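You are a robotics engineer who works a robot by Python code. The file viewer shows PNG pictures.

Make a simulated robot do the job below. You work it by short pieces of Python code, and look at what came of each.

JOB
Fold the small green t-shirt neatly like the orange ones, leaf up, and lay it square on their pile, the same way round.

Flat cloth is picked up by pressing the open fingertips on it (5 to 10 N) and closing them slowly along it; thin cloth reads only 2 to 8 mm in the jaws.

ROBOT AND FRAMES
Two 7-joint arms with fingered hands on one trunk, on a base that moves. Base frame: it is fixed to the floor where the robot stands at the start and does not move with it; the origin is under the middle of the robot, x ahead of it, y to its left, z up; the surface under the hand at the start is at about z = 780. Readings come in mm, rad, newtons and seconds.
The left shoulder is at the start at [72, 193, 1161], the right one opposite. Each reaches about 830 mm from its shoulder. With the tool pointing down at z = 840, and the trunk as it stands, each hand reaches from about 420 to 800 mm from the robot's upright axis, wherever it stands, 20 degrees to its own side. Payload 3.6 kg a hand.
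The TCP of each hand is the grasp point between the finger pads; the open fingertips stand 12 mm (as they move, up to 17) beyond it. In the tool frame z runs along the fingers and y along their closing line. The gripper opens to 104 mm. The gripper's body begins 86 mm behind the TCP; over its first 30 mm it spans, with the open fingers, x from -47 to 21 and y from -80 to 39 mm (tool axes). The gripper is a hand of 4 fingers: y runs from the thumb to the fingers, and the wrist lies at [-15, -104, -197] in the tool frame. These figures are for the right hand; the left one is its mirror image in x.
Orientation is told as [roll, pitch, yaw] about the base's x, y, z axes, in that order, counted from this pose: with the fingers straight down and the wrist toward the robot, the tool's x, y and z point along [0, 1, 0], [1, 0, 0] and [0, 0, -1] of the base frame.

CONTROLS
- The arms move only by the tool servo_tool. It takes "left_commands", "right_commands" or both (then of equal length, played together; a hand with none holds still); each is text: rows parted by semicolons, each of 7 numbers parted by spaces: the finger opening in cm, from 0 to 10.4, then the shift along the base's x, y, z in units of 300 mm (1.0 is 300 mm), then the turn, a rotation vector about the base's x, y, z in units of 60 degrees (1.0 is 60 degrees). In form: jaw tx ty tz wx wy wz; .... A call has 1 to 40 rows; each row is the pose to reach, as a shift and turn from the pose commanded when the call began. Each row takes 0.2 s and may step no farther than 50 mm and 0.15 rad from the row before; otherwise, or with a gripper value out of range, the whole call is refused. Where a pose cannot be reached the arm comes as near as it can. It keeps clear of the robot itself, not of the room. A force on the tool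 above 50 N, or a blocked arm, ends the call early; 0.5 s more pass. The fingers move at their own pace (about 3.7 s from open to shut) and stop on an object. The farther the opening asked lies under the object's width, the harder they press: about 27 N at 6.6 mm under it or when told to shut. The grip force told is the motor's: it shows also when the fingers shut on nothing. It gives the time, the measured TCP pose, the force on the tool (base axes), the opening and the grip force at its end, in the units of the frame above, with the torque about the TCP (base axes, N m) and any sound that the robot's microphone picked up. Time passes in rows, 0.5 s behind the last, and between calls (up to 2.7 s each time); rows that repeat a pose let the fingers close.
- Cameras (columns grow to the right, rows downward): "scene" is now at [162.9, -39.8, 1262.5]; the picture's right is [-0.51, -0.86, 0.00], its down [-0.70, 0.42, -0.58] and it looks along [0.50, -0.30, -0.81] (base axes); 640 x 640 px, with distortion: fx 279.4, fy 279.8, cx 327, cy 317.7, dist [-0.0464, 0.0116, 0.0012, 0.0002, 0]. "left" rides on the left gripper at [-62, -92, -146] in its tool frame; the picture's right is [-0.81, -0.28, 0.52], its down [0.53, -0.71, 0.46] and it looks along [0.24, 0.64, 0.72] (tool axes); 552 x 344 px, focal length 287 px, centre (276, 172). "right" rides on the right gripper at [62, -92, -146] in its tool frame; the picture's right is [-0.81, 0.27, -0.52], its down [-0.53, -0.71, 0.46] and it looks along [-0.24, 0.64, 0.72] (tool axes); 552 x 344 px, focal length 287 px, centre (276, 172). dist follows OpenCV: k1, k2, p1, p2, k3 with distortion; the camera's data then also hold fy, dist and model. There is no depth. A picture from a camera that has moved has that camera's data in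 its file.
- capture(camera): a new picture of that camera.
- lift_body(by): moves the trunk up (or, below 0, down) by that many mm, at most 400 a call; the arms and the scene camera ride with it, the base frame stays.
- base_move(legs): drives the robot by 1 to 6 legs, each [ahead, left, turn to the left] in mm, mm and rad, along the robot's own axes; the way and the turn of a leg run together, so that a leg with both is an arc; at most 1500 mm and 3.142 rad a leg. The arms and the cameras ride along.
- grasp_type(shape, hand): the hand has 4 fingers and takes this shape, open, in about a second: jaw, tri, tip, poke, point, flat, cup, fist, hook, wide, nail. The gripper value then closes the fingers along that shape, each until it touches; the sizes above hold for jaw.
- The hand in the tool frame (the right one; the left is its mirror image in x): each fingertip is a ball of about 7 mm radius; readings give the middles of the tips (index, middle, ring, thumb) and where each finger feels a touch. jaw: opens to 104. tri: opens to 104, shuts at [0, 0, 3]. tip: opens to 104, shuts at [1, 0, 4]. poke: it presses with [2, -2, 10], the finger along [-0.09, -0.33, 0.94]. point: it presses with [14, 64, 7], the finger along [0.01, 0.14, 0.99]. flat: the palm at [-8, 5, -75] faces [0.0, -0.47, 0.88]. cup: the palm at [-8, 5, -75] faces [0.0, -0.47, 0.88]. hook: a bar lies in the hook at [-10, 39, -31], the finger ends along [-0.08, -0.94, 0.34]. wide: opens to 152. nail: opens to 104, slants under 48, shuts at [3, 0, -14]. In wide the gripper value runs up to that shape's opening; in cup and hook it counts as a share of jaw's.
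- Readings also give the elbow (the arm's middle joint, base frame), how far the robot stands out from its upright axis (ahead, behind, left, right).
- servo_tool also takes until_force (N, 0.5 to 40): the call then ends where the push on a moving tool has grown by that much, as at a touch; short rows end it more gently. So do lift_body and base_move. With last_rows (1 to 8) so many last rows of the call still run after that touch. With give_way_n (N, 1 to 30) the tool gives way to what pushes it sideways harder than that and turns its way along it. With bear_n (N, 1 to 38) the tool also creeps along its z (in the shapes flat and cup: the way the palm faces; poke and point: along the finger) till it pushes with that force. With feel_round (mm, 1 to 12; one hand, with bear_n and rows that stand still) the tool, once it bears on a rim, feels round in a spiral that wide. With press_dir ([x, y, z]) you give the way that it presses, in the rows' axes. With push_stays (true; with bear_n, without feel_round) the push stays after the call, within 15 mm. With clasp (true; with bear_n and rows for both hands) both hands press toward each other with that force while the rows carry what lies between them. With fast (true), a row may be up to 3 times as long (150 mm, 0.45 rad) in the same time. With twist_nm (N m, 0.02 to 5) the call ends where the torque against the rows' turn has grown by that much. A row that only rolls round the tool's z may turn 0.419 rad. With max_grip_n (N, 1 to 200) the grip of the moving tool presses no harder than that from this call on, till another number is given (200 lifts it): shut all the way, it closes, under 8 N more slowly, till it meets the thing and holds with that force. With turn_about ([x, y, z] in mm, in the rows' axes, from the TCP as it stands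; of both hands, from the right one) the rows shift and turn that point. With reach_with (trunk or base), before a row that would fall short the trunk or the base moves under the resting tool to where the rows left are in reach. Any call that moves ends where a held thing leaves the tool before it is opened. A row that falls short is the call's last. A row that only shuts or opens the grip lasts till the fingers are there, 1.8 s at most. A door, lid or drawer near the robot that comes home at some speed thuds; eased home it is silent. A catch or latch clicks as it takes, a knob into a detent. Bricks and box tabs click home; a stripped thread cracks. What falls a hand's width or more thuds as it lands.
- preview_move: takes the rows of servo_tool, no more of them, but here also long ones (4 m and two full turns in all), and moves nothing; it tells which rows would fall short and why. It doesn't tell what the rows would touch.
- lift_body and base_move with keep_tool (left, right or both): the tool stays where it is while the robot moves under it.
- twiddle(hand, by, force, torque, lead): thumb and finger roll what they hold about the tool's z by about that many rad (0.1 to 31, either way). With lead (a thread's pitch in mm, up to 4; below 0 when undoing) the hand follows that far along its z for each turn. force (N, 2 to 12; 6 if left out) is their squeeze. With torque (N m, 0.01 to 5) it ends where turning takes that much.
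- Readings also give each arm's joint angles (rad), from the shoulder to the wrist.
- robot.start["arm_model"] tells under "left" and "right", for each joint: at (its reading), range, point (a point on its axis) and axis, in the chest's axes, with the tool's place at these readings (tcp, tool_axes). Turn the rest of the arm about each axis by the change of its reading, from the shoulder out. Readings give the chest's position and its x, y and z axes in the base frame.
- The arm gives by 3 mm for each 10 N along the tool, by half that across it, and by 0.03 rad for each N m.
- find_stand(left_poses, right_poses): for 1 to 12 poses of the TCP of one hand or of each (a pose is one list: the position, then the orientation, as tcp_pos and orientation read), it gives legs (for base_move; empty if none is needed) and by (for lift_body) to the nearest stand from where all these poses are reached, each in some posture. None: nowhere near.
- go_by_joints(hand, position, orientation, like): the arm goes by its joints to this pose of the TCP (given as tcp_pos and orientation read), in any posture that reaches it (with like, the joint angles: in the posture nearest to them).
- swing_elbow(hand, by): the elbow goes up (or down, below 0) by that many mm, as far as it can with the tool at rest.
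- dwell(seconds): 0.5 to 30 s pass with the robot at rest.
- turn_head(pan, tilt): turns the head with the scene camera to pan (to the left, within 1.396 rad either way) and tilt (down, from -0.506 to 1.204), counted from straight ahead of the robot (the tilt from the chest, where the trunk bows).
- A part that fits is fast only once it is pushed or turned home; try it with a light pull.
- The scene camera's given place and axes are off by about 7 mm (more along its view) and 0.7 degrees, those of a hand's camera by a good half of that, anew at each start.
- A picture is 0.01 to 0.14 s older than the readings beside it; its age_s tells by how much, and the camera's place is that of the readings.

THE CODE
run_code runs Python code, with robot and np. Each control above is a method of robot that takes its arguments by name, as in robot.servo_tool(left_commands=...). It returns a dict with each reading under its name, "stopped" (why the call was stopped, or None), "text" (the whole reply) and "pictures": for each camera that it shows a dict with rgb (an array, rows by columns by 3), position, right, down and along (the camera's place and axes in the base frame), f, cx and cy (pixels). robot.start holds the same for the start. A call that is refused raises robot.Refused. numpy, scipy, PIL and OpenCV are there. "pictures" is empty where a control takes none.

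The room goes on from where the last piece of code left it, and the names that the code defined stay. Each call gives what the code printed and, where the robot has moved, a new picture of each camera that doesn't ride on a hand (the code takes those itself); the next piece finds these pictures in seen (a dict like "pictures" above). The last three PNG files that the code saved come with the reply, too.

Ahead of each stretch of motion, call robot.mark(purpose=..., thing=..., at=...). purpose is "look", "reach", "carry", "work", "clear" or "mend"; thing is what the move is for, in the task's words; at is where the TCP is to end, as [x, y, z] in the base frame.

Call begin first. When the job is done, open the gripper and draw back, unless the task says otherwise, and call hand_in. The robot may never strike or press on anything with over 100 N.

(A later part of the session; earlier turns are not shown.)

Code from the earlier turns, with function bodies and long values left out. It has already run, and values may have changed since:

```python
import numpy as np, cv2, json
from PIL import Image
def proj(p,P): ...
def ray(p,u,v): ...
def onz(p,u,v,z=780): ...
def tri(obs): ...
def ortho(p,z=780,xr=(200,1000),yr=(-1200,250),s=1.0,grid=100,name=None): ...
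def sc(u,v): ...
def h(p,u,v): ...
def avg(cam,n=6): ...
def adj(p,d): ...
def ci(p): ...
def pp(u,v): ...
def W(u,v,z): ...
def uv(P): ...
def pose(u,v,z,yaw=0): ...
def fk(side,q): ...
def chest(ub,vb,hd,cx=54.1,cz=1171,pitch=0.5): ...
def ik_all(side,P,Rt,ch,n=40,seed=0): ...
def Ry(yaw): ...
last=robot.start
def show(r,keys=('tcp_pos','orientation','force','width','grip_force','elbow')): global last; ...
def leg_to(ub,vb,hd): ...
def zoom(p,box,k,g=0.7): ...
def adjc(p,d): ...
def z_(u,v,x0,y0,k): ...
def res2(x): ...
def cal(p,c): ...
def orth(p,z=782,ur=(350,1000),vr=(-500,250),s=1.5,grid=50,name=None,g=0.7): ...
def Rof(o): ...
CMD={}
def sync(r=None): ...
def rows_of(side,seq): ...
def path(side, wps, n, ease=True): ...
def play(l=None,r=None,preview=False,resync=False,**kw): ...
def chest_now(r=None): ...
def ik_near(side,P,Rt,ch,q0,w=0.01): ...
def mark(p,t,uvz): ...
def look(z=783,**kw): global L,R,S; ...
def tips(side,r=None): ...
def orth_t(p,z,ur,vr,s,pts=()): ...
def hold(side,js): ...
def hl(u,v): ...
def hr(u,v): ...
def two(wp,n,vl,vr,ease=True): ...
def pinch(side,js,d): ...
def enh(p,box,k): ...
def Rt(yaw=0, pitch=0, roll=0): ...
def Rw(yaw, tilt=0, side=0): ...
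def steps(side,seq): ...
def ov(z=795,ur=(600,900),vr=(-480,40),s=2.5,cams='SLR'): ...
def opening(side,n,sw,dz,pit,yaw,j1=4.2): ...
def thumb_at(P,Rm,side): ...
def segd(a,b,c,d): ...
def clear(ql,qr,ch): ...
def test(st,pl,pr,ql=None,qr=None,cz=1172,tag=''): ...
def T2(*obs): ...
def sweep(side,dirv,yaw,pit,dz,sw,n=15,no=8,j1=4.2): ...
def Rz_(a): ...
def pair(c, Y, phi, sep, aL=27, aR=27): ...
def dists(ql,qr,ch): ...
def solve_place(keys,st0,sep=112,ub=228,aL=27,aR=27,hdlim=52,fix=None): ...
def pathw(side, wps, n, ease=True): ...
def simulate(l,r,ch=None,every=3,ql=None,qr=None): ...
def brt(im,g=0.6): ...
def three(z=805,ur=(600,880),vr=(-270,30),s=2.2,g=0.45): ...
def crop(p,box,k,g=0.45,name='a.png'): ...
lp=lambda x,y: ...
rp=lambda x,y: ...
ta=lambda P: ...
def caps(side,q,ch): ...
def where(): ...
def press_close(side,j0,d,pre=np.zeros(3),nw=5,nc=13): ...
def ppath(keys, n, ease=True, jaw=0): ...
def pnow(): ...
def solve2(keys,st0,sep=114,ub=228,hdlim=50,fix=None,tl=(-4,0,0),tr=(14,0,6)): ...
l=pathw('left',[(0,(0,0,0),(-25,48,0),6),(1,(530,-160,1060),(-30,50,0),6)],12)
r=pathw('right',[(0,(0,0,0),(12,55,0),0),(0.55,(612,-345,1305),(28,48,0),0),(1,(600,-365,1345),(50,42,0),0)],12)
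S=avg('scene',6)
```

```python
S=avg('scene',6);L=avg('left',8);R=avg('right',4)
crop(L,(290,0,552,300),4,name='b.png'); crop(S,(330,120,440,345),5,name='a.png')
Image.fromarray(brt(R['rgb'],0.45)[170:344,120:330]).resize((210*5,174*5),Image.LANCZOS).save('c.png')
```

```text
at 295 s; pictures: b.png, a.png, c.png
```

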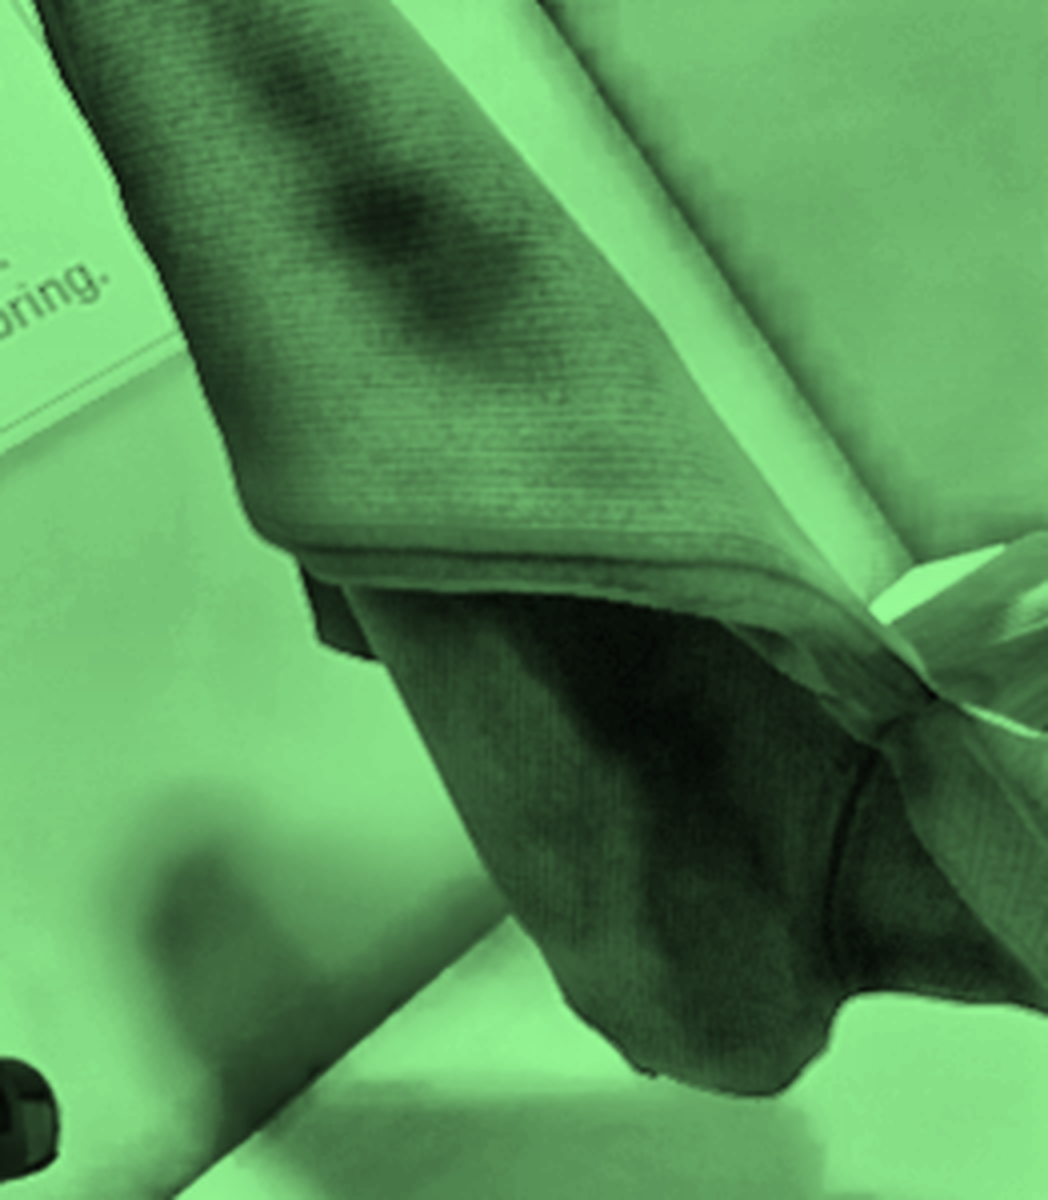

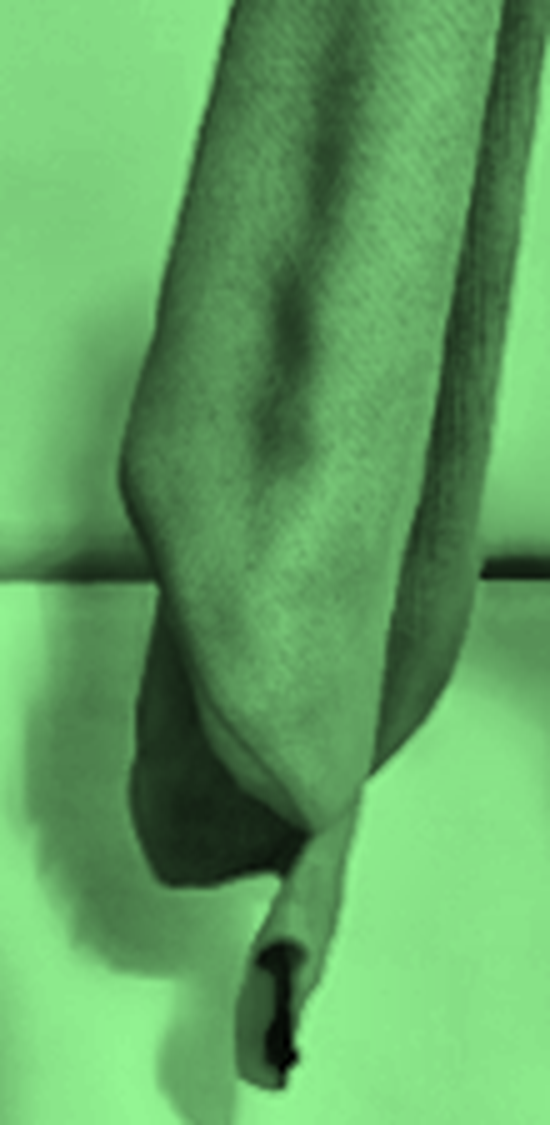

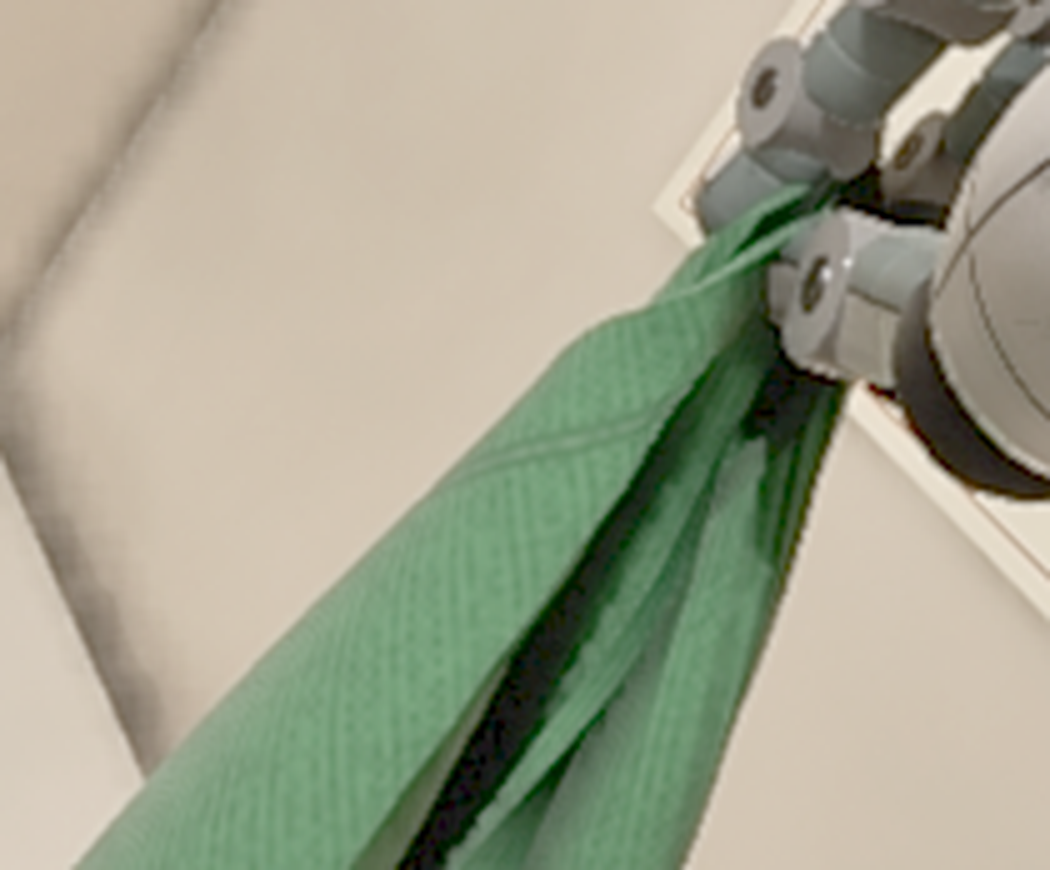

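```python
Sc,Lc,Rc_=cal(S,'scene'),cal(L,'left'),cal(R,'right')
F=uv(CMD['right'][0])
a=T2((Sc,393,286),(Lc,524,174)); b=T2((Sc,354.5,215),(Lc,355,133)); print(a,b,np.linalg.norm(a[0]-b[0]),np.linalg.norm(a[0]-F),np.linalg.norm(b[0]-F))
o,d=ray(Lc,369.5,160)
for t in range(300,520,20):
    P=o+d*t; print(t,uv(P).round(),round(np.linalg.norm(uv(P)-F)),round(np.linalg.norm(uv(P)-b[0])),proj(Sc,P).round())
print(uv(o))
```

```text
(array([ 539.7, -367.4,  972.3]), array([0.3, 0.3])) (array([ 597.2, -297.3, 1073.3]), array([8.3, 8.3])) 135.7249424387426 377.55415505593373 280.02146346307103
300 [ 603. -290. 1048.] 306 27 [345. 224.]
320 [ 619. -301. 1046.] 306 35 [351. 220.]
340 [ 636. -312. 1044.] 308 51 [357. 216.]
360 [ 653. -322. 1042.] 311 69 [362. 212.]
380 [ 670. -333. 1040.] 315 87 [367. 209.]
400 [ 687. -344. 1038.] 320 107 [371. 205.]
420 [ 703. -354. 1036.] 326 126 [376. 202.]
440 [ 720. -365. 1033.] 334 146 [380. 199.]
460 [ 737. -375. 1031.] 342 166 [384. 196.]
480 [ 754. -386. 1029.] 352 185 [388. 194.]
500 [ 770. -397. 1027.] 362 205 [391. 191.]
[ 350.66  -130.454 1079.975]
at 295 s; pictures: none, as the robot has not moved
```

```python
for yaw,pit,P in [(115,42,(520,-370,1340)),(115,25,(520,-370,1340)),(130,30,(500,-360,1340)),(120,55,(500,-350,1340))]:
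    l=pathw('left',[(0,(0,0,0),(-30,50,0),6),(1,(500,-140,1070),(-35,40,0),6)],12)
    r=pathw('right',[(0,(0,0,0),(50,42,0),0),(1,P,(yaw,pit,0),0)],12)
    print(yaw,pit,steps('right',r)); simulate(l,r,every=5)
```

```text
115 42 (np.float64(8.319345296161496), 0.11751681624394701)
0 0.0 [ 2.2  1.2 -2.   2.4 -0.3 -0.7  1.8] 0.0 [ 2.4  0.8 -1.2  1.5  2.1 -0.9 -0.3] arm-arm 287 fing/thumb vl 277 vr -717 umax 647 zmin 1054
5 0.0 [ 2.3  1.3 -2.   2.5 -0.1 -0.6  1.7] 0.0 [ 2.3  0.7 -1.   1.   2.4 -1.4 -0.8] arm-arm 276 fing/fing vl 286 vr -675 umax 606 zmin 1075
10 0.0 [ 2.5  1.3 -2.1  2.5  0.2 -0.5  1.5] 0.014 [ 2.5  0.3 -1.3  0.4  2.9 -2.  -1.1] arm-arm 265 fing/fing vl 293 vr -614 umax 669 zmin 1092
11 0.0 [ 2.5  1.3 -2.1  2.5  0.2 -0.5  1.4] 0.065 [ 2.4  0.4 -1.2  0.4  2.9 -2.  -1.1] arm-arm 262 fing/fing vl 293 vr -610 umax 669 zmin 1094
115 25 (np.float64(8.319345296161496), 0.12146507807599495)
0 0.0 [ 2.2  1.2 -2.   2.4 -0.3 -0.7  1.8] 0.0 [ 2.4  0.8 -1.2  1.4  2.1 -0.9 -0.3] arm-arm 287 fing/thumb vl 277 vr -715 umax 647 zmin 1054
5 0.0 [ 2.3  1.3 -2.   2.5 -0.1 -0.6  1.7] 0.0 [ 2.4  0.6 -1.   0.9  2.4 -1.5 -0.7] arm-arm 272 fing/fing vl 286 vr -657 umax 608 zmin 1075
10 0.0 [ 2.5  1.3 -2.1  2.5  0.2 -0.5  1.5] 0.121 [ 2.6  0.3 -1.5  0.4  2.9 -2.  -1.2] arm-arm 254 fing/fing vl 293 vr -589 umax 644 zmin 1092
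11 0.0 [ 2.5  1.3 -2.1  2.5  0.2 -0.5  1.4] 0.173 [ 2.6  0.4 -1.5  0.5  2.9 -2.  -1.2] arm-arm 251 fing/fing vl 293 vr -585 umax 643 zmin 1094
130 30 (np.float64(10.38466099647478), 0.14625137997461454)
0 0.0 [ 2.2  1.2 -2.   2.4 -0.3 -0.7  1.8] 0.0 [ 2.4  0.8 -1.2  1.4  2.1 -0.9 -0.3] arm-arm 286 fing/thumb vl 277 vr -715 umax 646 zmin 1054
5 0.0 [ 2.3  1.3 -2.   2.5 -0.1 -0.6  1.7] 0.0 [ 2.4  0.5 -1.   0.9  2.4 -1.6 -0.8] arm-arm 266 fing/fing vl 286 vr -644 umax 620 zmin 1075
10 0.0 [ 2.5  1.3 -2.1  2.5  0.2 -0.5  1.5] 0.29 [ 2.5  0.4 -1.3  0.6  2.9 -2.  -1.2] arm-arm 241 fing/fing vl 293 vr -594 umax 650 zmin 1092
11 0.0 [ 2.5  1.3 -2.1  2.5  0.2 -0.5  1.4] 0.361 [ 2.5  0.4 -1.3  0.7  2.9 -2.  -1.2] arm-arm 238 palm/fing vl 293 vr -598 umax 648 zmin 1094
120 55 (np.float64(10.487481929704026), 0.128717661270208)
0 0.0 [ 2.2  1.2 -2.   2.4 -0.3 -0.7  1.8] 0.0 [ 2.4  0.9 -1.2  1.5  2.1 -0.9 -0.3] arm-arm 285 fing/thumb vl 277 vr -718 umax 645 zmin 1054
5 0.0 [ 2.3  1.3 -2.   2.5 -0.1 -0.6  1.7] 0.0 [ 2.2  0.7 -0.9  1.1  2.5 -1.3 -0.8] arm-arm 269 fing/fing vl 286 vr -683 umax 601 zmin 1075
10 0.0 [ 2.5  1.3 -2.1  2.5  0.2 -0.5  1.5] 0.0 [ 2.2  0.4 -0.8  0.7  2.7 -1.8 -0.9] arm-arm 255 fing/fing vl 293 vr -608 umax 672 zmin 1092
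11 0.0 [ 2.5  1.3 -2.1  2.5  0.2 -0.5  1.4] 0.0 [ 2.2  0.4 -0.8  0.7  2.8 -1.9 -0.9] arm-arm 254 fing/fing vl 293 vr -597 umax 679 zmin 1094
at 295 s; pictures: none, as the robot has not moved
```

```python
mark('mend','green t-shirt, turn the second hem corner to the left hand',(505,-355,1340))
l=pathw('left',[(0,(0,0,0),(-30,50,0),6),(1,(520,-165,1070),(-38,42,0),5)],14)
r=pathw('right',[(0,(0,0,0),(50,42,0),0),(1,(505,-355,1340),(114,56,0),0)],14)
print(steps('right',r)); simulate(l,r,every=5)
pv=robot.preview_move(left_commands=rows_of('left',l),right_commands=rows_of('right',r))['text']; print(pv)
if pv.startswith('every'):
    play(l,r); look()
```

```text
(np.float64(8.505821535366348), 0.1016728012869836)
0 0.0 [ 2.2  1.2 -2.   2.4 -0.3 -0.7  1.8] 0.0 [ 2.4  0.9 -1.2  1.5  2.  -0.9 -0.2] arm-arm 285 fing/thumb vl 277 vr -719 umax 647 zmin 1054
5 0.0 [ 2.3  1.2 -2.   2.4 -0.2 -0.6  1.7] 0.0 [ 2.2  0.8 -0.9  1.3  2.4 -1.1 -0.7] arm-arm 268 fing/fing vl 279 vr -700 umax 607 zmin 1068
10 0.0 [ 2.4  1.2 -2.   2.4 -0.  -0.5  1.6] 0.0 [ 2.2  0.6 -0.8  0.9  2.7 -1.6 -0.9] arm-arm 248 fing/fing vl 280 vr -649 umax 641 zmin 1083
13 0.0 [ 2.5  1.2 -2.1  2.4  0.1 -0.5  1.6] 0.0 [ 2.2  0.5 -0.8  0.8  2.8 -1.7 -0.9] arm-arm 242 fing/fing vl 279 vr -623 umax 664 zmin 1088
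every row is in reach
left fingertips at the last pose, as now bent (base frame): [[479.0, -313.0, 1092.0], [493.0, -302.0, 1092.0], [504.0, -290.0, 1095.0], [449.0, -265.0, 1042.0]]
right fingertips at the last pose, as now bent (base frame): [[393.0, -459.0, 1346.0], [415.0, -455.0, 1346.0], [432.0, -459.0, 1343.0], [405.0, -465.0, 1343.0]]
t 298.5 stopped None
left uvz [ 520.6 -165.  1070.3] ori [-0.002, -0.737, -0.902] F [-0.8, -0.4, -0.3] w 50.2 g 0.0 elb [ 226.  225. 1198.] q [2.429, 1.218, -2.042, 2.389, 0.058, -0.496, 1.597]
right uvz [ 505.2 -355.  1340.2] ori [-0.009, -0.977, 1.756] F [-0.1, 1.2, 0.3] w 2.3 g 27.1 elb [ 371. -556. 1200.] q [2.11, 0.407, -0.602, 0.805, 2.599, -1.78, -0.864]
robot x, y, heading [-41.7, -244.0, -0.267]; stands out [660.0, 260.0, 540.0, 380.0]; chest position [7.1, -257.6, 1172.9];
at 301 s; pictures: scene, h.png, s.png
```

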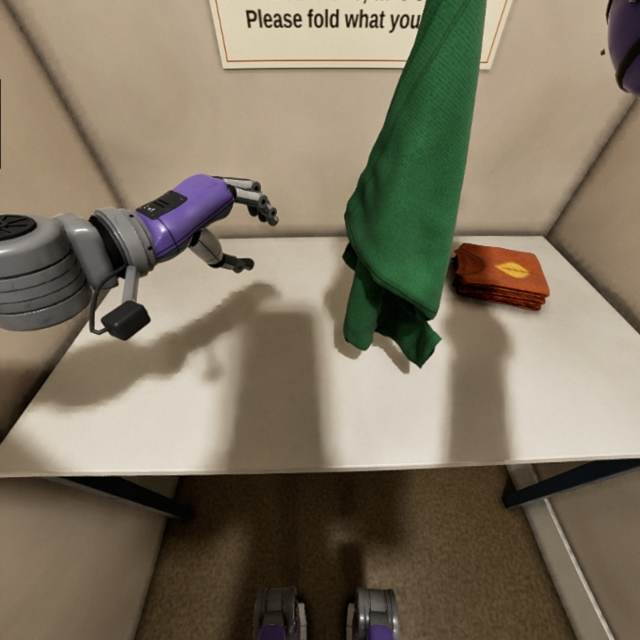

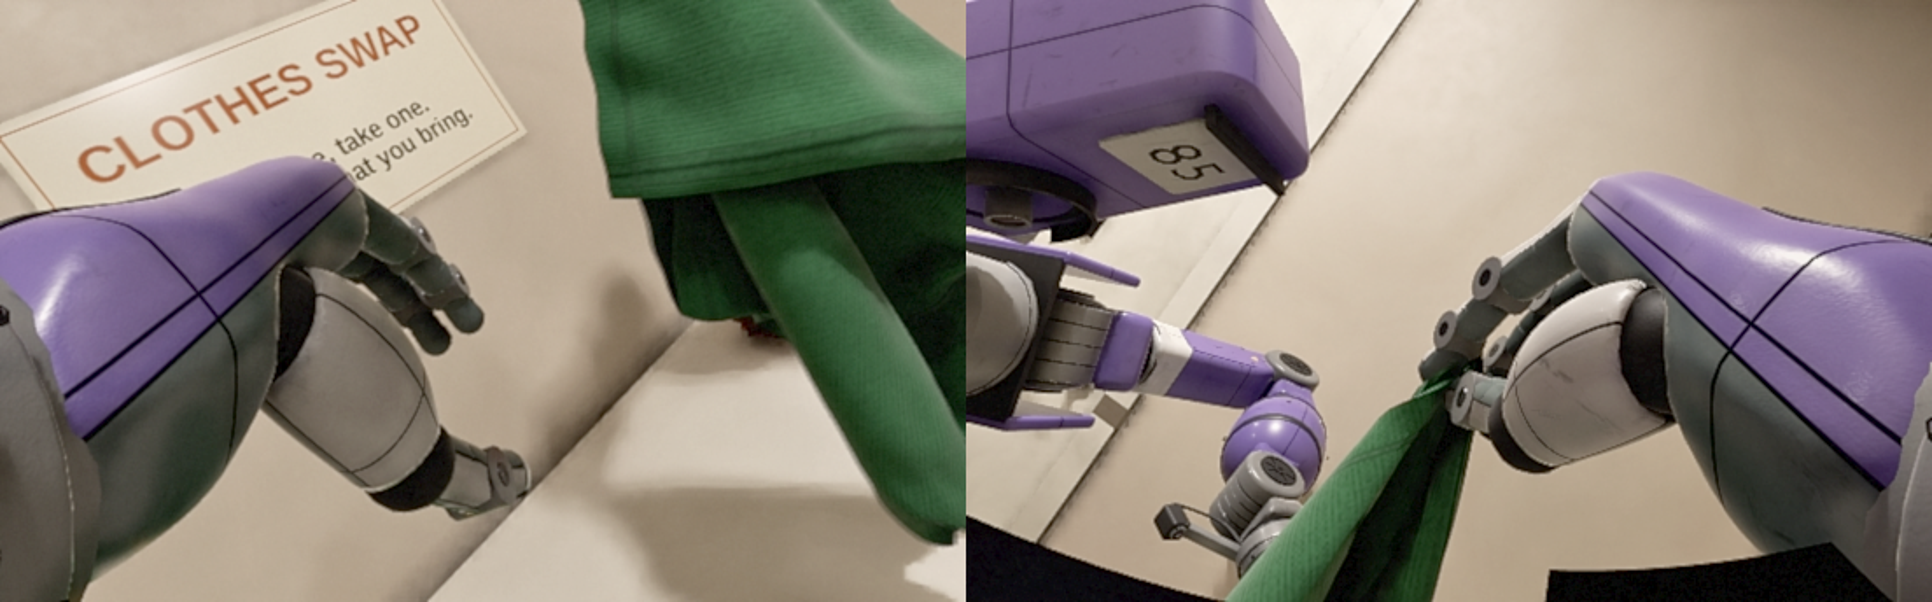

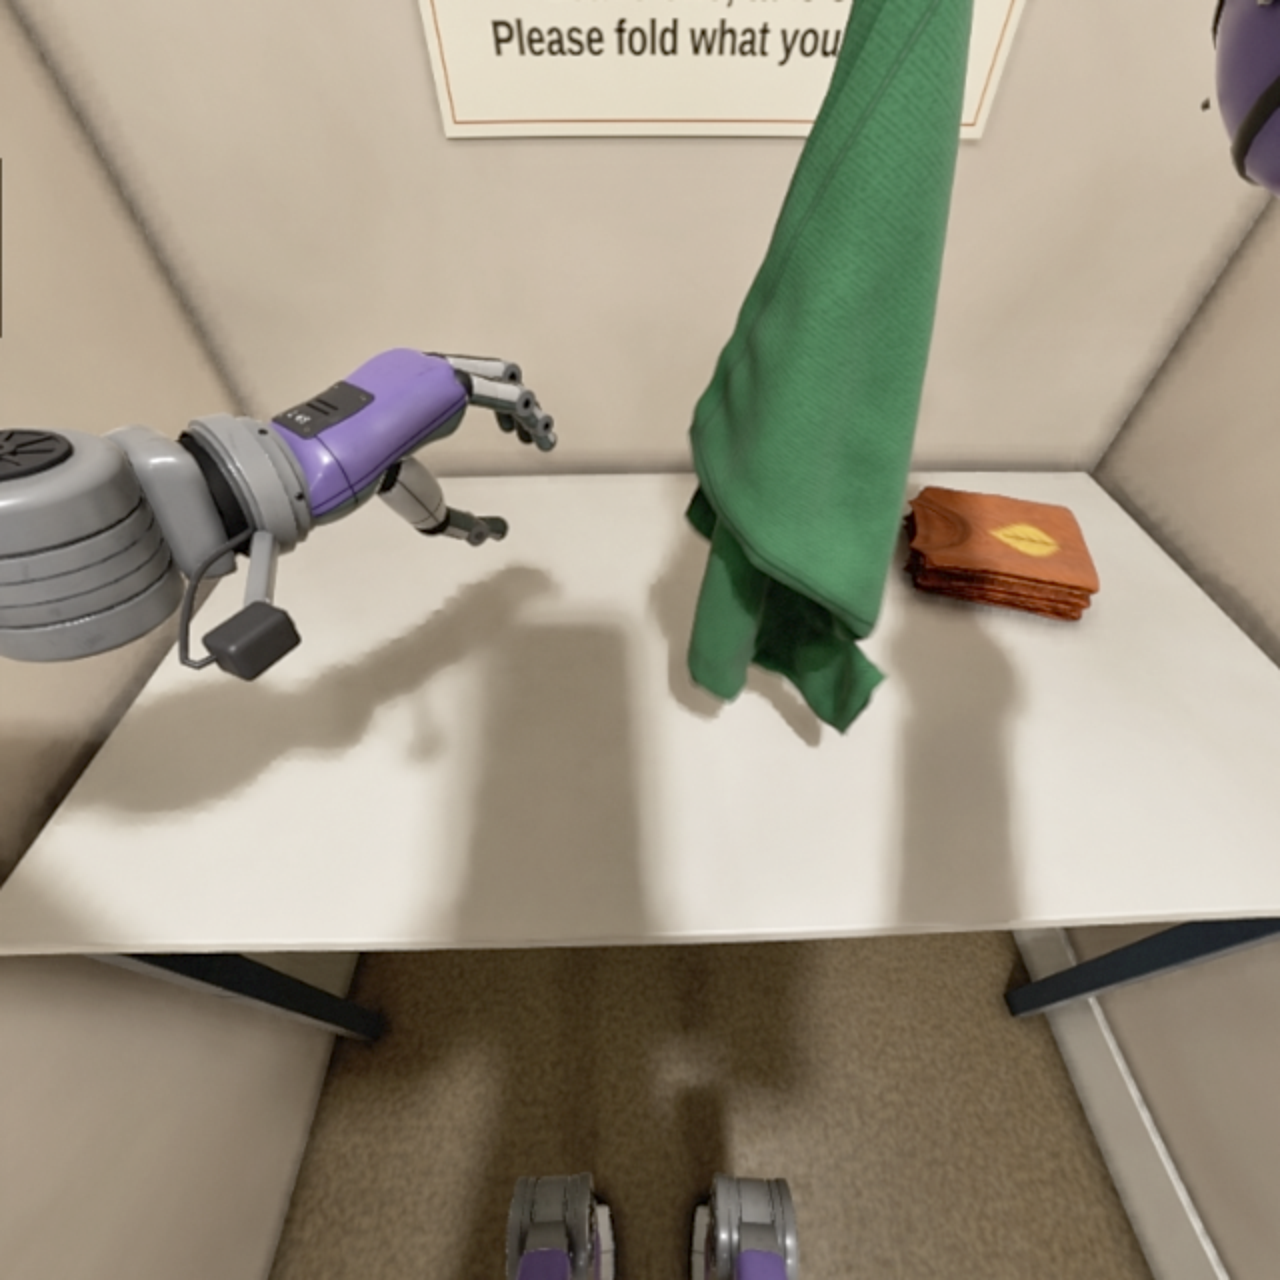

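```python
S=avg('scene',6);L=avg('left',6)
Sc,Lc=cal(S,'scene'),cal(L,'left')
crop(S,(335,130,425,300),7,name='a.png'); crop(L,(310,0,552,150),5,name='b.png')
F=uv(CMD['right'][0])
for px in [(349.5,112.5),(342,60),(336,20),(400,110),(450,101),(500,93)]:
    o,d=ray(Lc,*px); print(px)
    for t in range(180,320,20):
        P=o+d*t; print('   ',t,uv(P).round(),round(np.linalg.norm(uv(P)-F)),proj(Sc,P).round(1))
```

```text
(349.5, 112.5)
    180 [ 484. -234. 1100.] 270 [305.2 237.3]
    200 [ 498. -247. 1098.] 265 [316.9 231.5]
    220 [ 513. -261. 1097.] 261 [327.9 226.1]
    240 [ 528. -274. 1095.] 259 [338.1 221.1]
    260 [ 543. -288. 1094.] 258 [347.7 216.4]
    280 [ 558. -301. 1092.] 259 [356.7 212. ]
    300 [ 572. -314. 1090.] 262 [365.2 207.8]
(342, 60)
    180 [ 475. -243. 1127.] 242 [311.6 218.6]
    200 [ 489. -257. 1129.] 233 [324.9 210.8]
    220 [ 503. -271. 1130.] 226 [337.5 203.5]
    240 [ 517. -286. 1132.] 220 [349.4 196.6]
    260 [ 531. -300. 1133.] 215 [360.6 190.1]
    280 [ 545. -314. 1135.] 213 [371.3 183.9]
    300 [ 559. -329. 1136.] 212 [381.4 178.1]
(336, 20)
    180 [ 468. -247. 1147.] 225 [314.5 204.7]
    200 [ 481. -261. 1150.] 213 [329.  195.2]
    220 [ 494. -276. 1154.] 203 [342.9 186.1]
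    240 [ 507. -291. 1157.] 194 [356.2 177.5]
    260 [ 520. -305. 1161.] 186 [368.8 169.3]
    280 [ 533. -320. 1165.] 181 [380.9 161.5]
    300 [ 546. -335. 1168.] 178 [392.5 154.1]
(400, 110)
    180 [ 465. -249. 1086.] 278 [318.8 256.7]
    200 [ 478. -264. 1083.] 274 [331.6 252.3]
    220 [ 491. -280. 1079.] 272 [343.6 248.2]
    240 [ 504. -295. 1076.] 271 [354.8 244.4]
    260 [ 517. -310. 1073.] 271 [365.3 240.8]
    280 [ 529. -325. 1070.] 273 [375.1 237.5]
    300 [ 542. -340. 1067.] 276 [384.4 234.4]
(450, 101)
    180 [ 446. -262. 1077.] 285 [329.8 273.3]
    200 [ 457. -278. 1073.] 282 [343.7 270.1]
    220 [ 468. -294. 1068.] 281 [356.7 267. ]
    240 [ 478. -311. 1064.] 281 [368.9 264.2]
    260 [ 489. -327. 1060.] 282 [380.4 261.6]
    280 [ 500. -344. 1056.] 284 [391.2 259.1]
    300 [ 510. -360. 1052.] 288 [401.4 256.8]
(500, 93)
    180 [ 429. -270. 1069.] 294 [337.5 288.8]
    200 [ 438. -287. 1064.] 292 [352.3 286.6]
    220 [ 446. -304. 1059.] 291 [366.2 284.7]
    240 [ 455. -321. 1054.] 292 [379.3 282.8]
    260 [ 464. -339. 1049.] 294 [391.6 281.1]
    280 [ 472. -356. 1044.] 298 [403.2 279.4]
    300 [ 481. -373. 1039.] 302 [414.1 277.9]
at 301 s; pictures: a.png, b.png
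```

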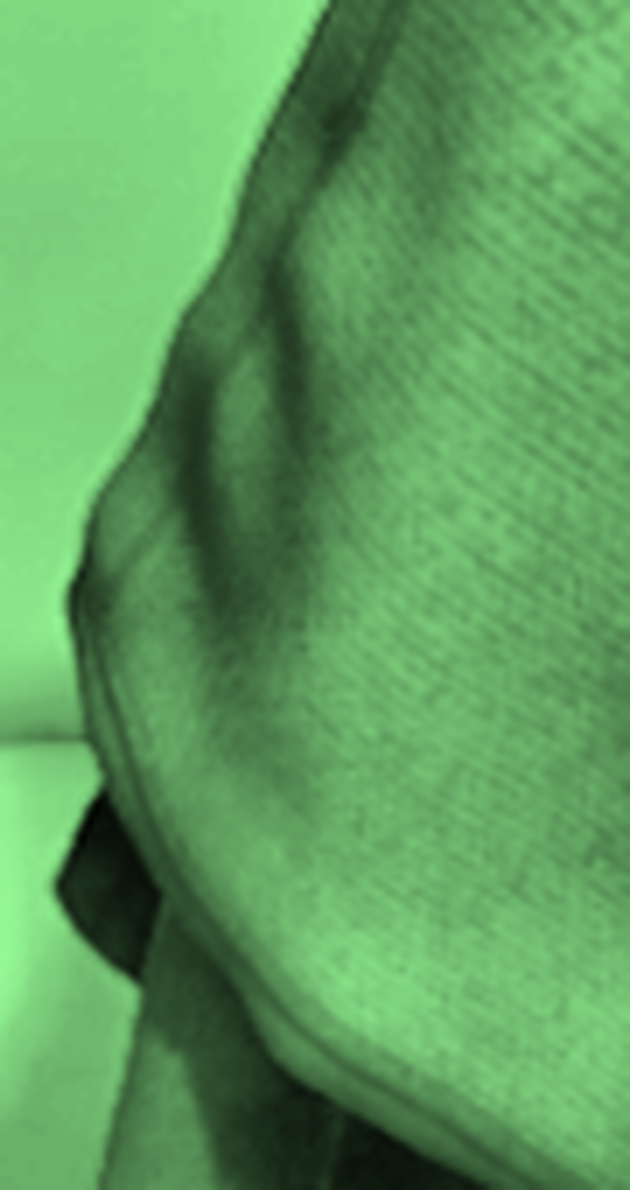

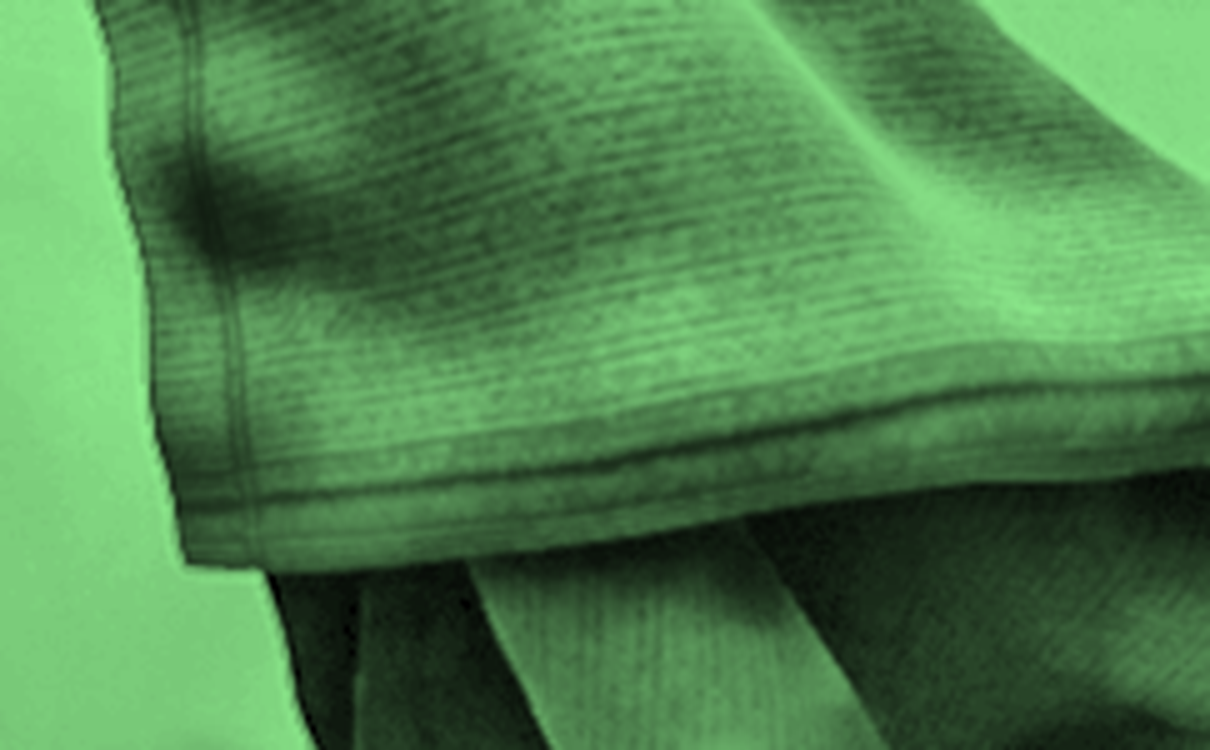

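```python
def line_from(pa,a0,a1,pb,b0,b1,zs):
    out=[]
    oa,d0=ray(pa,*a0);_,d1=ray(pa,*a1); na=np.cross(d0,d1); ob,e0=ray(pb,*b0);_,e1=ray(pb,*b1); nb=np.cross(e0,e1)
    for z in zs: out.append(uv(np.linalg.solve(np.array([na,nb,[0,0,1]]),[na@oa,nb@ob,z])).round())
    return out
print('roll axis',line_from(Lc,(437,110),(535,280),Sc,(369,278),(360,330),[1100,1050,1000,950,900]))
print('far sleeve',T2((Sc,343,257),(Lc,392,180)))
for ori in [(-80,28,-38),(-70,28,-38),(-70,20,-30),(-60,30,-40)]:
    for P in [(516,-289,1102),(555,-280,1125)]:
        a=ik_near('left',W(*P),Rt(*ori),chest_now(),np.array(last['left_joint angles'])); print(ori,P,a[1],a[0].round(2),a[2],a[3],clear(a[0],np.array(last['right_joint angles']),chest_now()))
```

```text
roll axis [array([ 495., -318., 1100.]), array([ 495., -317., 1050.]), array([ 495., -316., 1000.]), array([ 495., -315.,  950.]), array([ 495., -313.,  900.])]
far sleeve (array([ 542.7, -284.6, 1025.8]), array([2.8, 2.8]))
(-80, 28, -38) (516, -289, 1102) 0.0 [ 2.33  0.45 -2.01  1.18  0.12  1.22  2.06] [ 379.   48. 1228.] [ 619. -107. 1182.] arm-arm 150 fing/thumb vl 103 vr -611 umax 674 zmin 1115
(-80, 28, -38) (555, -280, 1125) 0.001 [ 2.31  0.33 -1.99  0.85  0.13  1.43  2.11] [ 391.   11. 1223.] [ 658.  -98. 1205.] arm-arm 151 fing/thumb vl 66 vr -611 umax 713 zmin 1115
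(-70, 28, -38) (516, -289, 1102) 0.0 [ 2.39  0.56 -2.04  1.4   0.14  0.97  2.08] [ 362.   82. 1238.] [ 586.  -92. 1182.] arm-arm 153 fing/thumb vl 137 vr -611 umax 664 zmin 1115
(-70, 28, -38) (555, -280, 1125) 0.0 [ 2.37  0.47 -2.02  1.14  0.14  1.13  2.13] [ 374.   56. 1238.] [ 625.  -83. 1205.] arm-arm 154 fing/thumb vl 111 vr -611 umax 680 zmin 1115
(-70, 20, -30) (516, -289, 1102) 0.0 [ 2.55  0.53 -2.16  1.48  0.07  0.86  2.18] [ 350.   75. 1280.] [ 568. -106. 1220.] arm-arm 140 palm/thumb vl 130 vr -611 umax 664 zmin 1115
(-70, 20, -30) (555, -280, 1125) 0.0 [ 2.52  0.46 -2.13  1.23  0.06  1.03  2.21] [ 362.   53. 1276.] [ 607.  -97. 1243.] arm-arm 142 palm/thumb vl 108 vr -611 umax 664 zmin 1115
(-60, 30, -40) (516, -289, 1102) 0.0 [ 2.4   0.67 -2.03  1.57  0.19  0.74  2.06] [ 347.  110. 1235.] [ 555.  -80. 1172.] arm-arm 159 fing/thumb vl 165 vr -611 umax 664 zmin 1112
(-60, 30, -40) (555, -280, 1125) 0.0 [ 2.4   0.59 -2.02  1.35  0.18  0.89  2.12] [ 358.   89. 1240.] [ 594.  -71. 1195.] arm-arm 158 fing/thumb vl 144 vr -611 umax 664 zmin 1115
at 301 s; pictures: none, as the robot has not moved
```

```python
mark('mend','green t-shirt, second hem corner',(524,-287,1100))
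l=pathw('left',[(0,(0,0,0),(-38,42,0),5),(0.6,(570,-225,1112),(-60,32,-24),4.3),(1,(572,-274,1130),(-74,26,-40),4.0)],13)
print(steps('left',l)); simulate(l,hold('right',[0]*13),every=2)
pv=robot.preview_move(left_commands=rows_of('left',l))['text']; print(pv)
if pv.startswith('every'):
    play(l); look()
```

```text
(np.float64(13.659807771208094), 0.11552980371422854)
0 0.0 [ 2.5  1.2 -2.1  2.3  0.1 -0.4  1.6] 0.0 [ 2.1  0.4 -0.6  0.8  2.6 -1.8 -0.9] arm-arm 238 fing/fing vl 277 vr -612 umax 664 zmin 1094
2 0.0 [ 2.6  1.1 -2.2  2.1  0.2 -0.1  1.6] 0.0 [ 2.1  0.4 -0.6  0.8  2.6 -1.8 -0.9] arm-arm 225 fing/fing vl 262 vr -612 umax 664 zmin 1109
4 0.0 [ 2.7  0.9 -2.3  1.9  0.3  0.3  1.7] 0.0 [ 2.1  0.4 -0.6  0.8  2.6 -1.8 -0.9] arm-arm 210 fing/fing vl 231 vr -612 umax 664 zmin 1115
6 0.0 [ 2.6  0.8 -2.3  1.6  0.3  0.6  1.8] 0.0 [ 2.1  0.4 -0.6  0.8  2.6 -1.8 -0.9] arm-arm 196 palm/fing vl 191 vr -612 umax 664 zmin 1115
8 0.0 [ 2.6  0.6 -2.3  1.3  0.3  0.9  1.9] 0.0 [ 2.1  0.4 -0.6  0.8  2.6 -1.8 -0.9] arm-arm 182 palm/fing vl 146 vr -612 umax 664 zmin 1115
10 0.0 [ 2.5  0.4 -2.2  1.1  0.3  1.2  2. ] 0.0 [ 2.1  0.4 -0.6  0.8  2.6 -1.8 -0.9] arm-arm 169 fing/thumb vl 98 vr -612 umax 692 zmin 1115
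12 0.0 [ 2.4  0.3 -2.2  0.8  0.3  1.4  2.1] 0.0 [ 2.1  0.4 -0.6  0.8  2.6 -1.8 -0.9] arm-arm 161 fing/thumb vl 58 vr -612 umax 717 zmin 1115
every row is in reach
left fingertips at the last pose, as now bent (base frame): [[484.0, -432.0, 1145.0], [497.0, -436.0, 1135.0], [512.0, -440.0, 1129.0], [487.0, -375.0, 1113.0]]
t 303.9 stopped None
left uvz [ 572.6 -274.1 1129.7] ori [-0.7, -0.455, -1.532] F [-1.0, -0.1, -0.2] w 39.7 g 0.1 elb [ 390.    8. 1235.] q [2.36, 0.307, -2.136, 0.817, 0.258, 1.407, 2.124]
right uvz [ 505.6 -355.2 1339.6] ori [-0.007, -0.976, 1.752] F [-0.3, 0.9, 0.2] w 2.3 g 27.2 elb [ 371. -556. 1199.] q [2.112, 0.407, -0.602, 0.805, 2.599, -1.778, -0.864]
robot x, y, heading [-41.7, -244.0, -0.267]; stands out [690.0, 260.0, 340.0, 380.0]; chest position [7.3, -257.9, 1172.1];
at 304 s; pictures: scene, h.png, s.png
```

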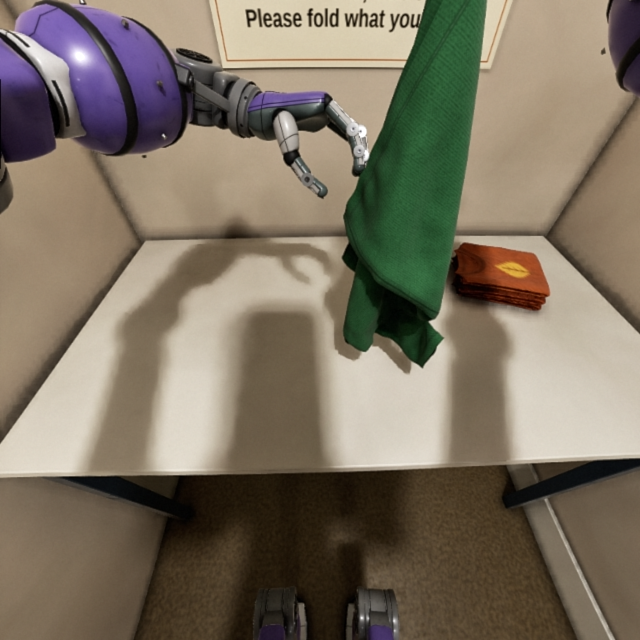

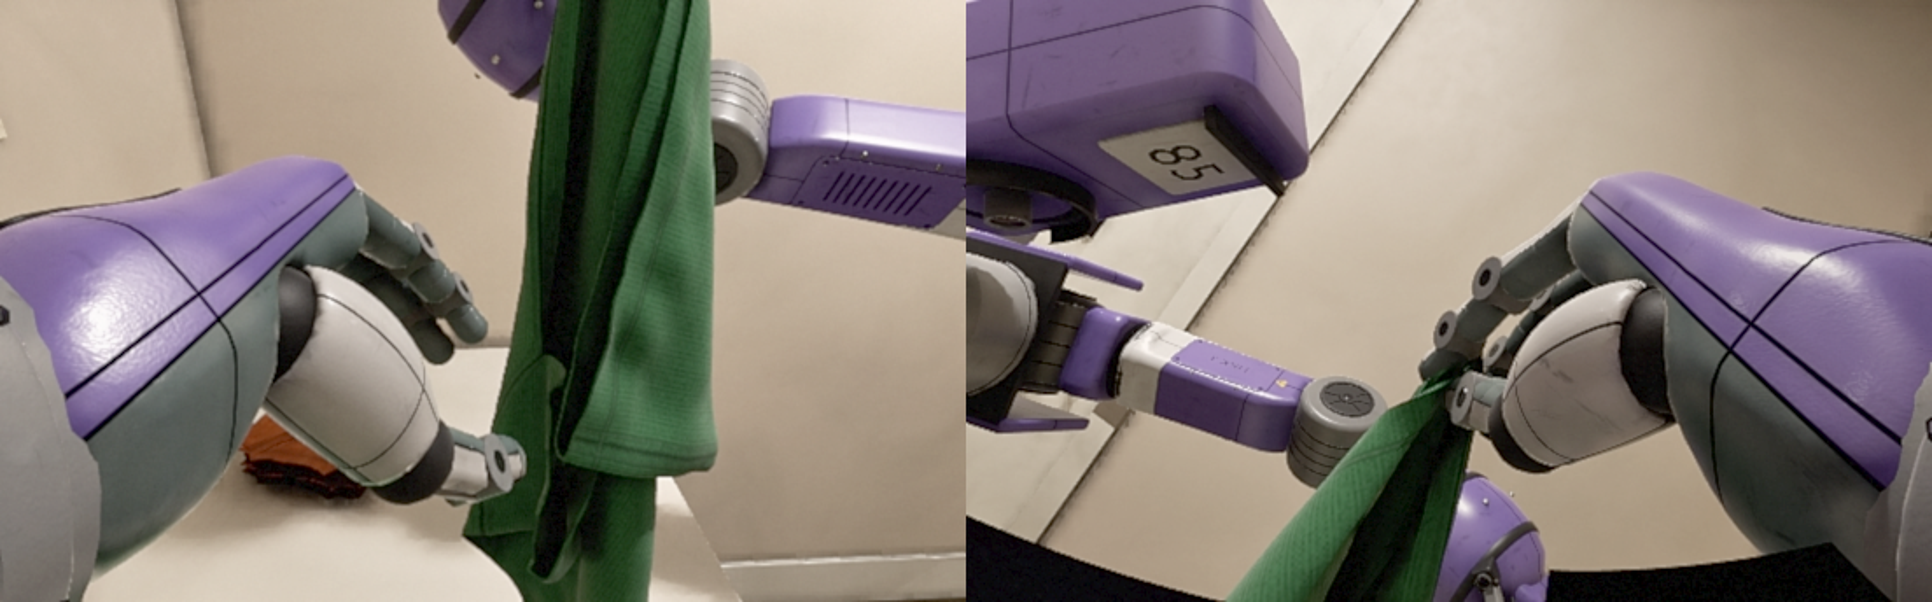

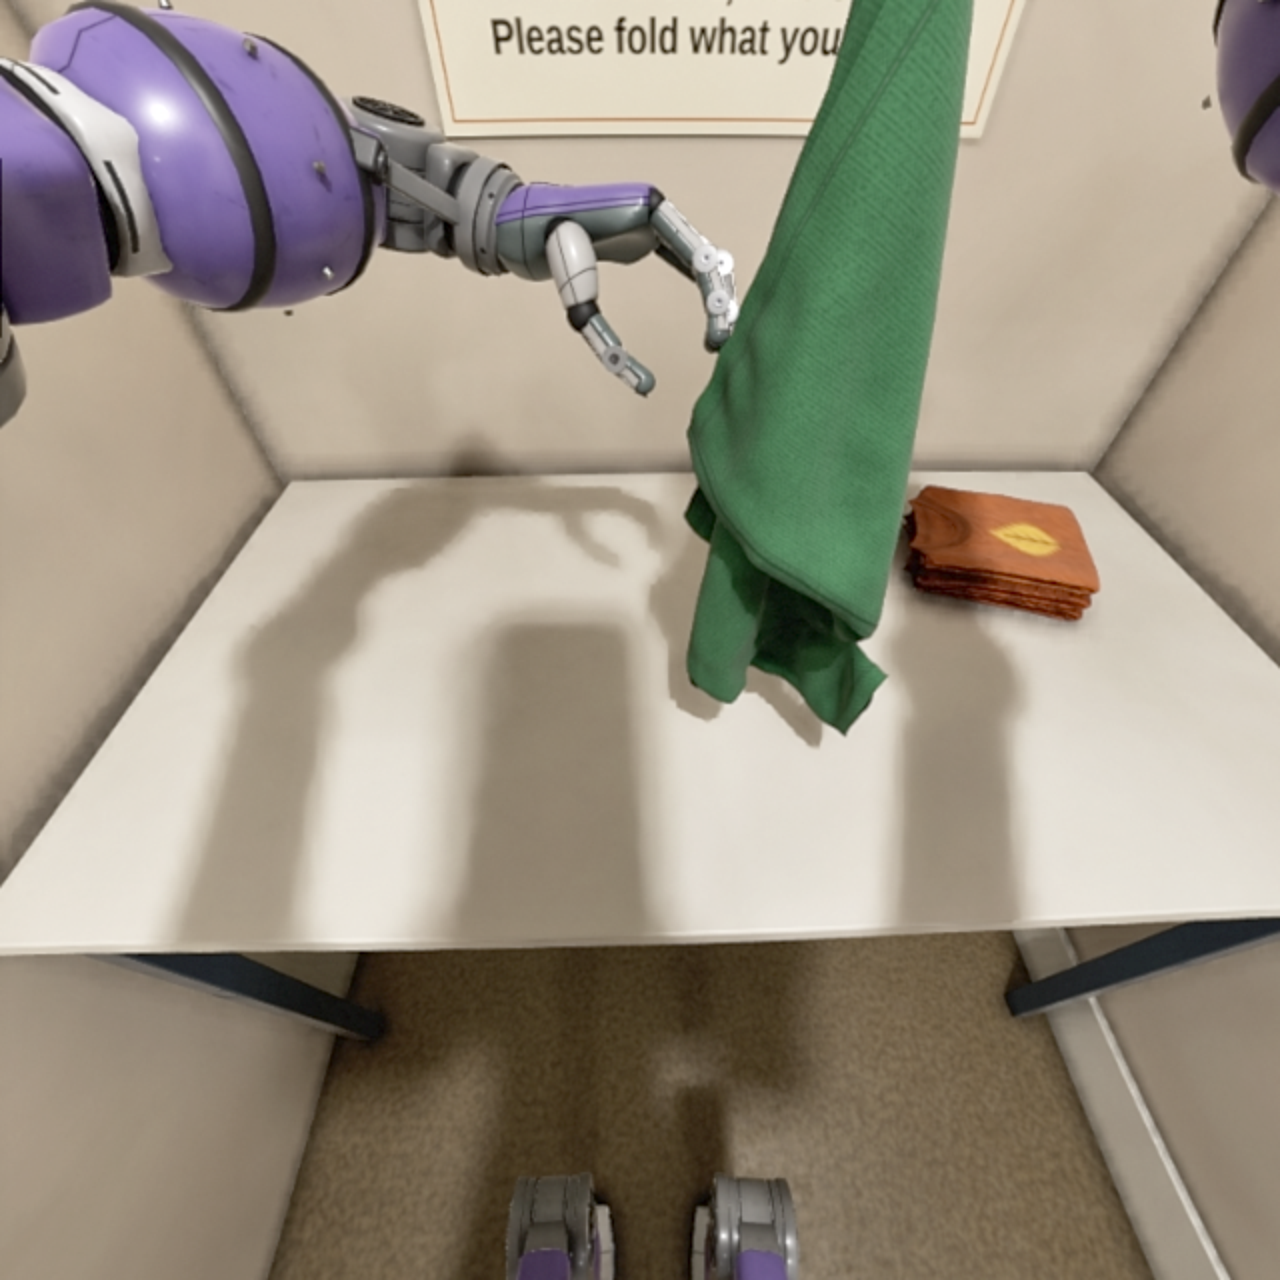

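```python
L1=Lc; L=avg('left',6); L2=cal(L,'left'); S=avg('scene',3); Sc=cal(S,'scene')
crop(L,(240,100,430,344),5,name='b.png')
print('N',T2((L1,348.5,111),(L2,320,258)),T2((Sc,345,216),(L2,320,258)))
print('sleeve cuff top',T2((Sc,343,257),(L2,265,306)))
print(tips('left').round())
for P in [(524,-287,1100),(540,-284,1094),(522,-290,1132),(510,-294,1158),(500,-290,1077)]: print(P,(proj(L2,W(*P))-[240,100])*5)
```

```text
N (array([ 538.4, -283.6, 1095.7]), array([0.1, 0.1])) (array([ 538.4, -283.7, 1095.8]), array([0.1, 0.1]))
sleeve cuff top (array([ 572.6, -295.8, 1021. ]), array([15., 15.]))
[[ 573. -299. 1143.]
 [ 586. -299. 1132.]
 [ 602. -300. 1126.]
 [ 564. -252. 1116.]]
(524, -287, 1100) [497.772 748.32 ]
(540, -284, 1094) [387.744 799.194]
(522, -290, 1132) [524.007 538.566]
(510, -294, 1158) [621.249 348.87 ]
(500, -290, 1077) [640.196 860.401]
at 304 s; pictures: b.png
```

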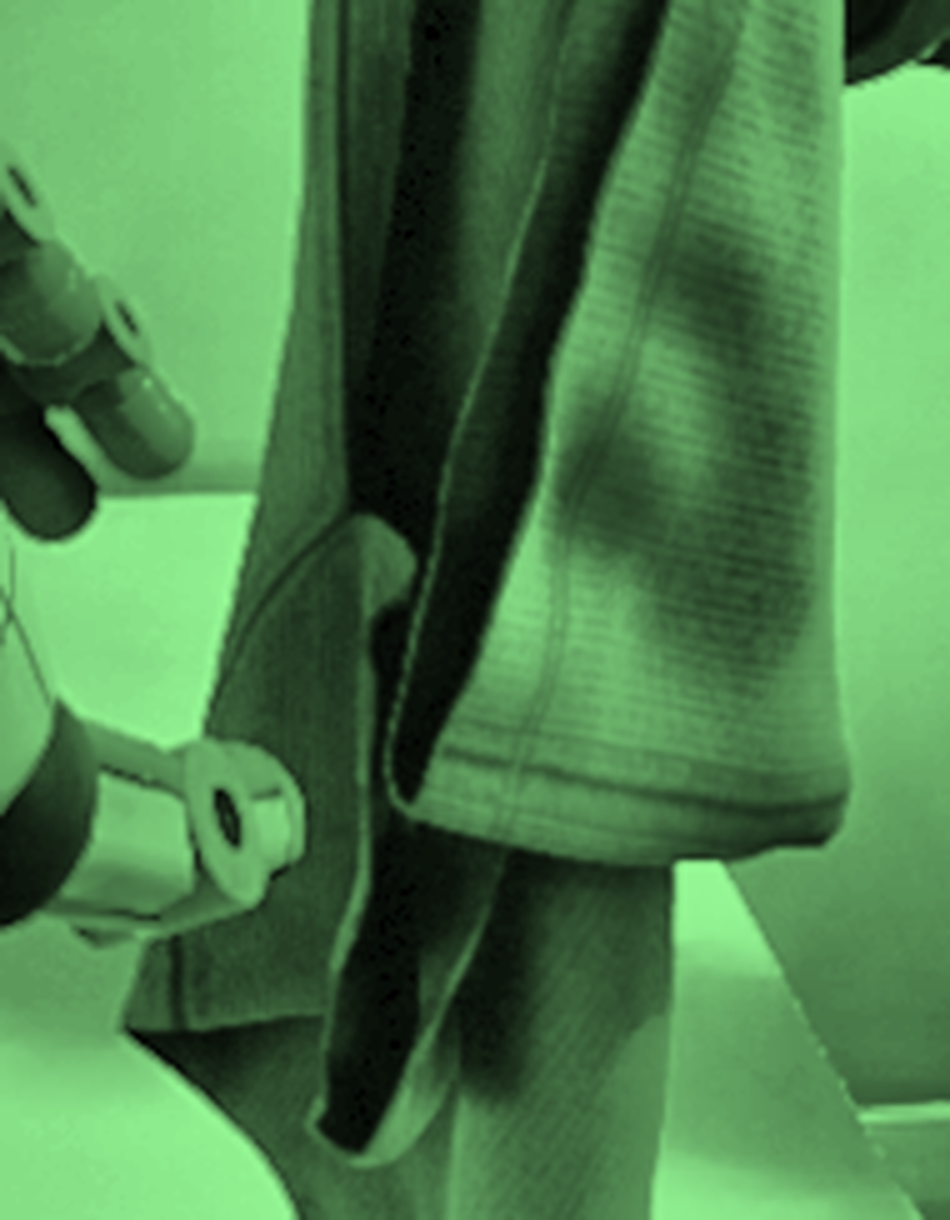

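```python
o=(-74,26,-40)
l=pathw('left',[(0,(0,0,0),o,4.0),(0.4,(560,-296,1120),o,4.2),(1,(519,-295,1102),o,4.2)],8)
P=l[-1][0]
l+=[(P+(W(519,-291,1102)-P)*(k/8),Rt(*o),float(j)) for k,j in enumerate(np.linspace(4.2,0,9)[1:],1)]
l+=[l[-1]]
play(l); look()
```

```text
t 308.4 stopped None
left uvz [ 519.4 -291.  1102.1] ori [-0.7, -0.457, -1.531] F [0.6, 1.3, 0.2] w 5.2 g 27.0 elb [ 373.   51. 1250.] q [2.429, 0.447, -2.161, 1.255, 0.265, 1.133, 2.037]
right uvz [ 505.4 -354.8 1339.7] ori [-0.007, -0.976, 1.752] F [-0.5, 0.7, 0.0] w 2.3 g 26.7 elb [ 371. -556. 1199.] q [2.112, 0.407, -0.602, 0.805, 2.599, -1.778, -0.864]
robot x, y, heading [-41.7, -244.0, -0.267]; stands out [660.0, 260.0, 380.0, 380.0]; chest position [7.3, -257.6, 1172.0];
at 310 s; pictures: scene, h.png, s.png
```

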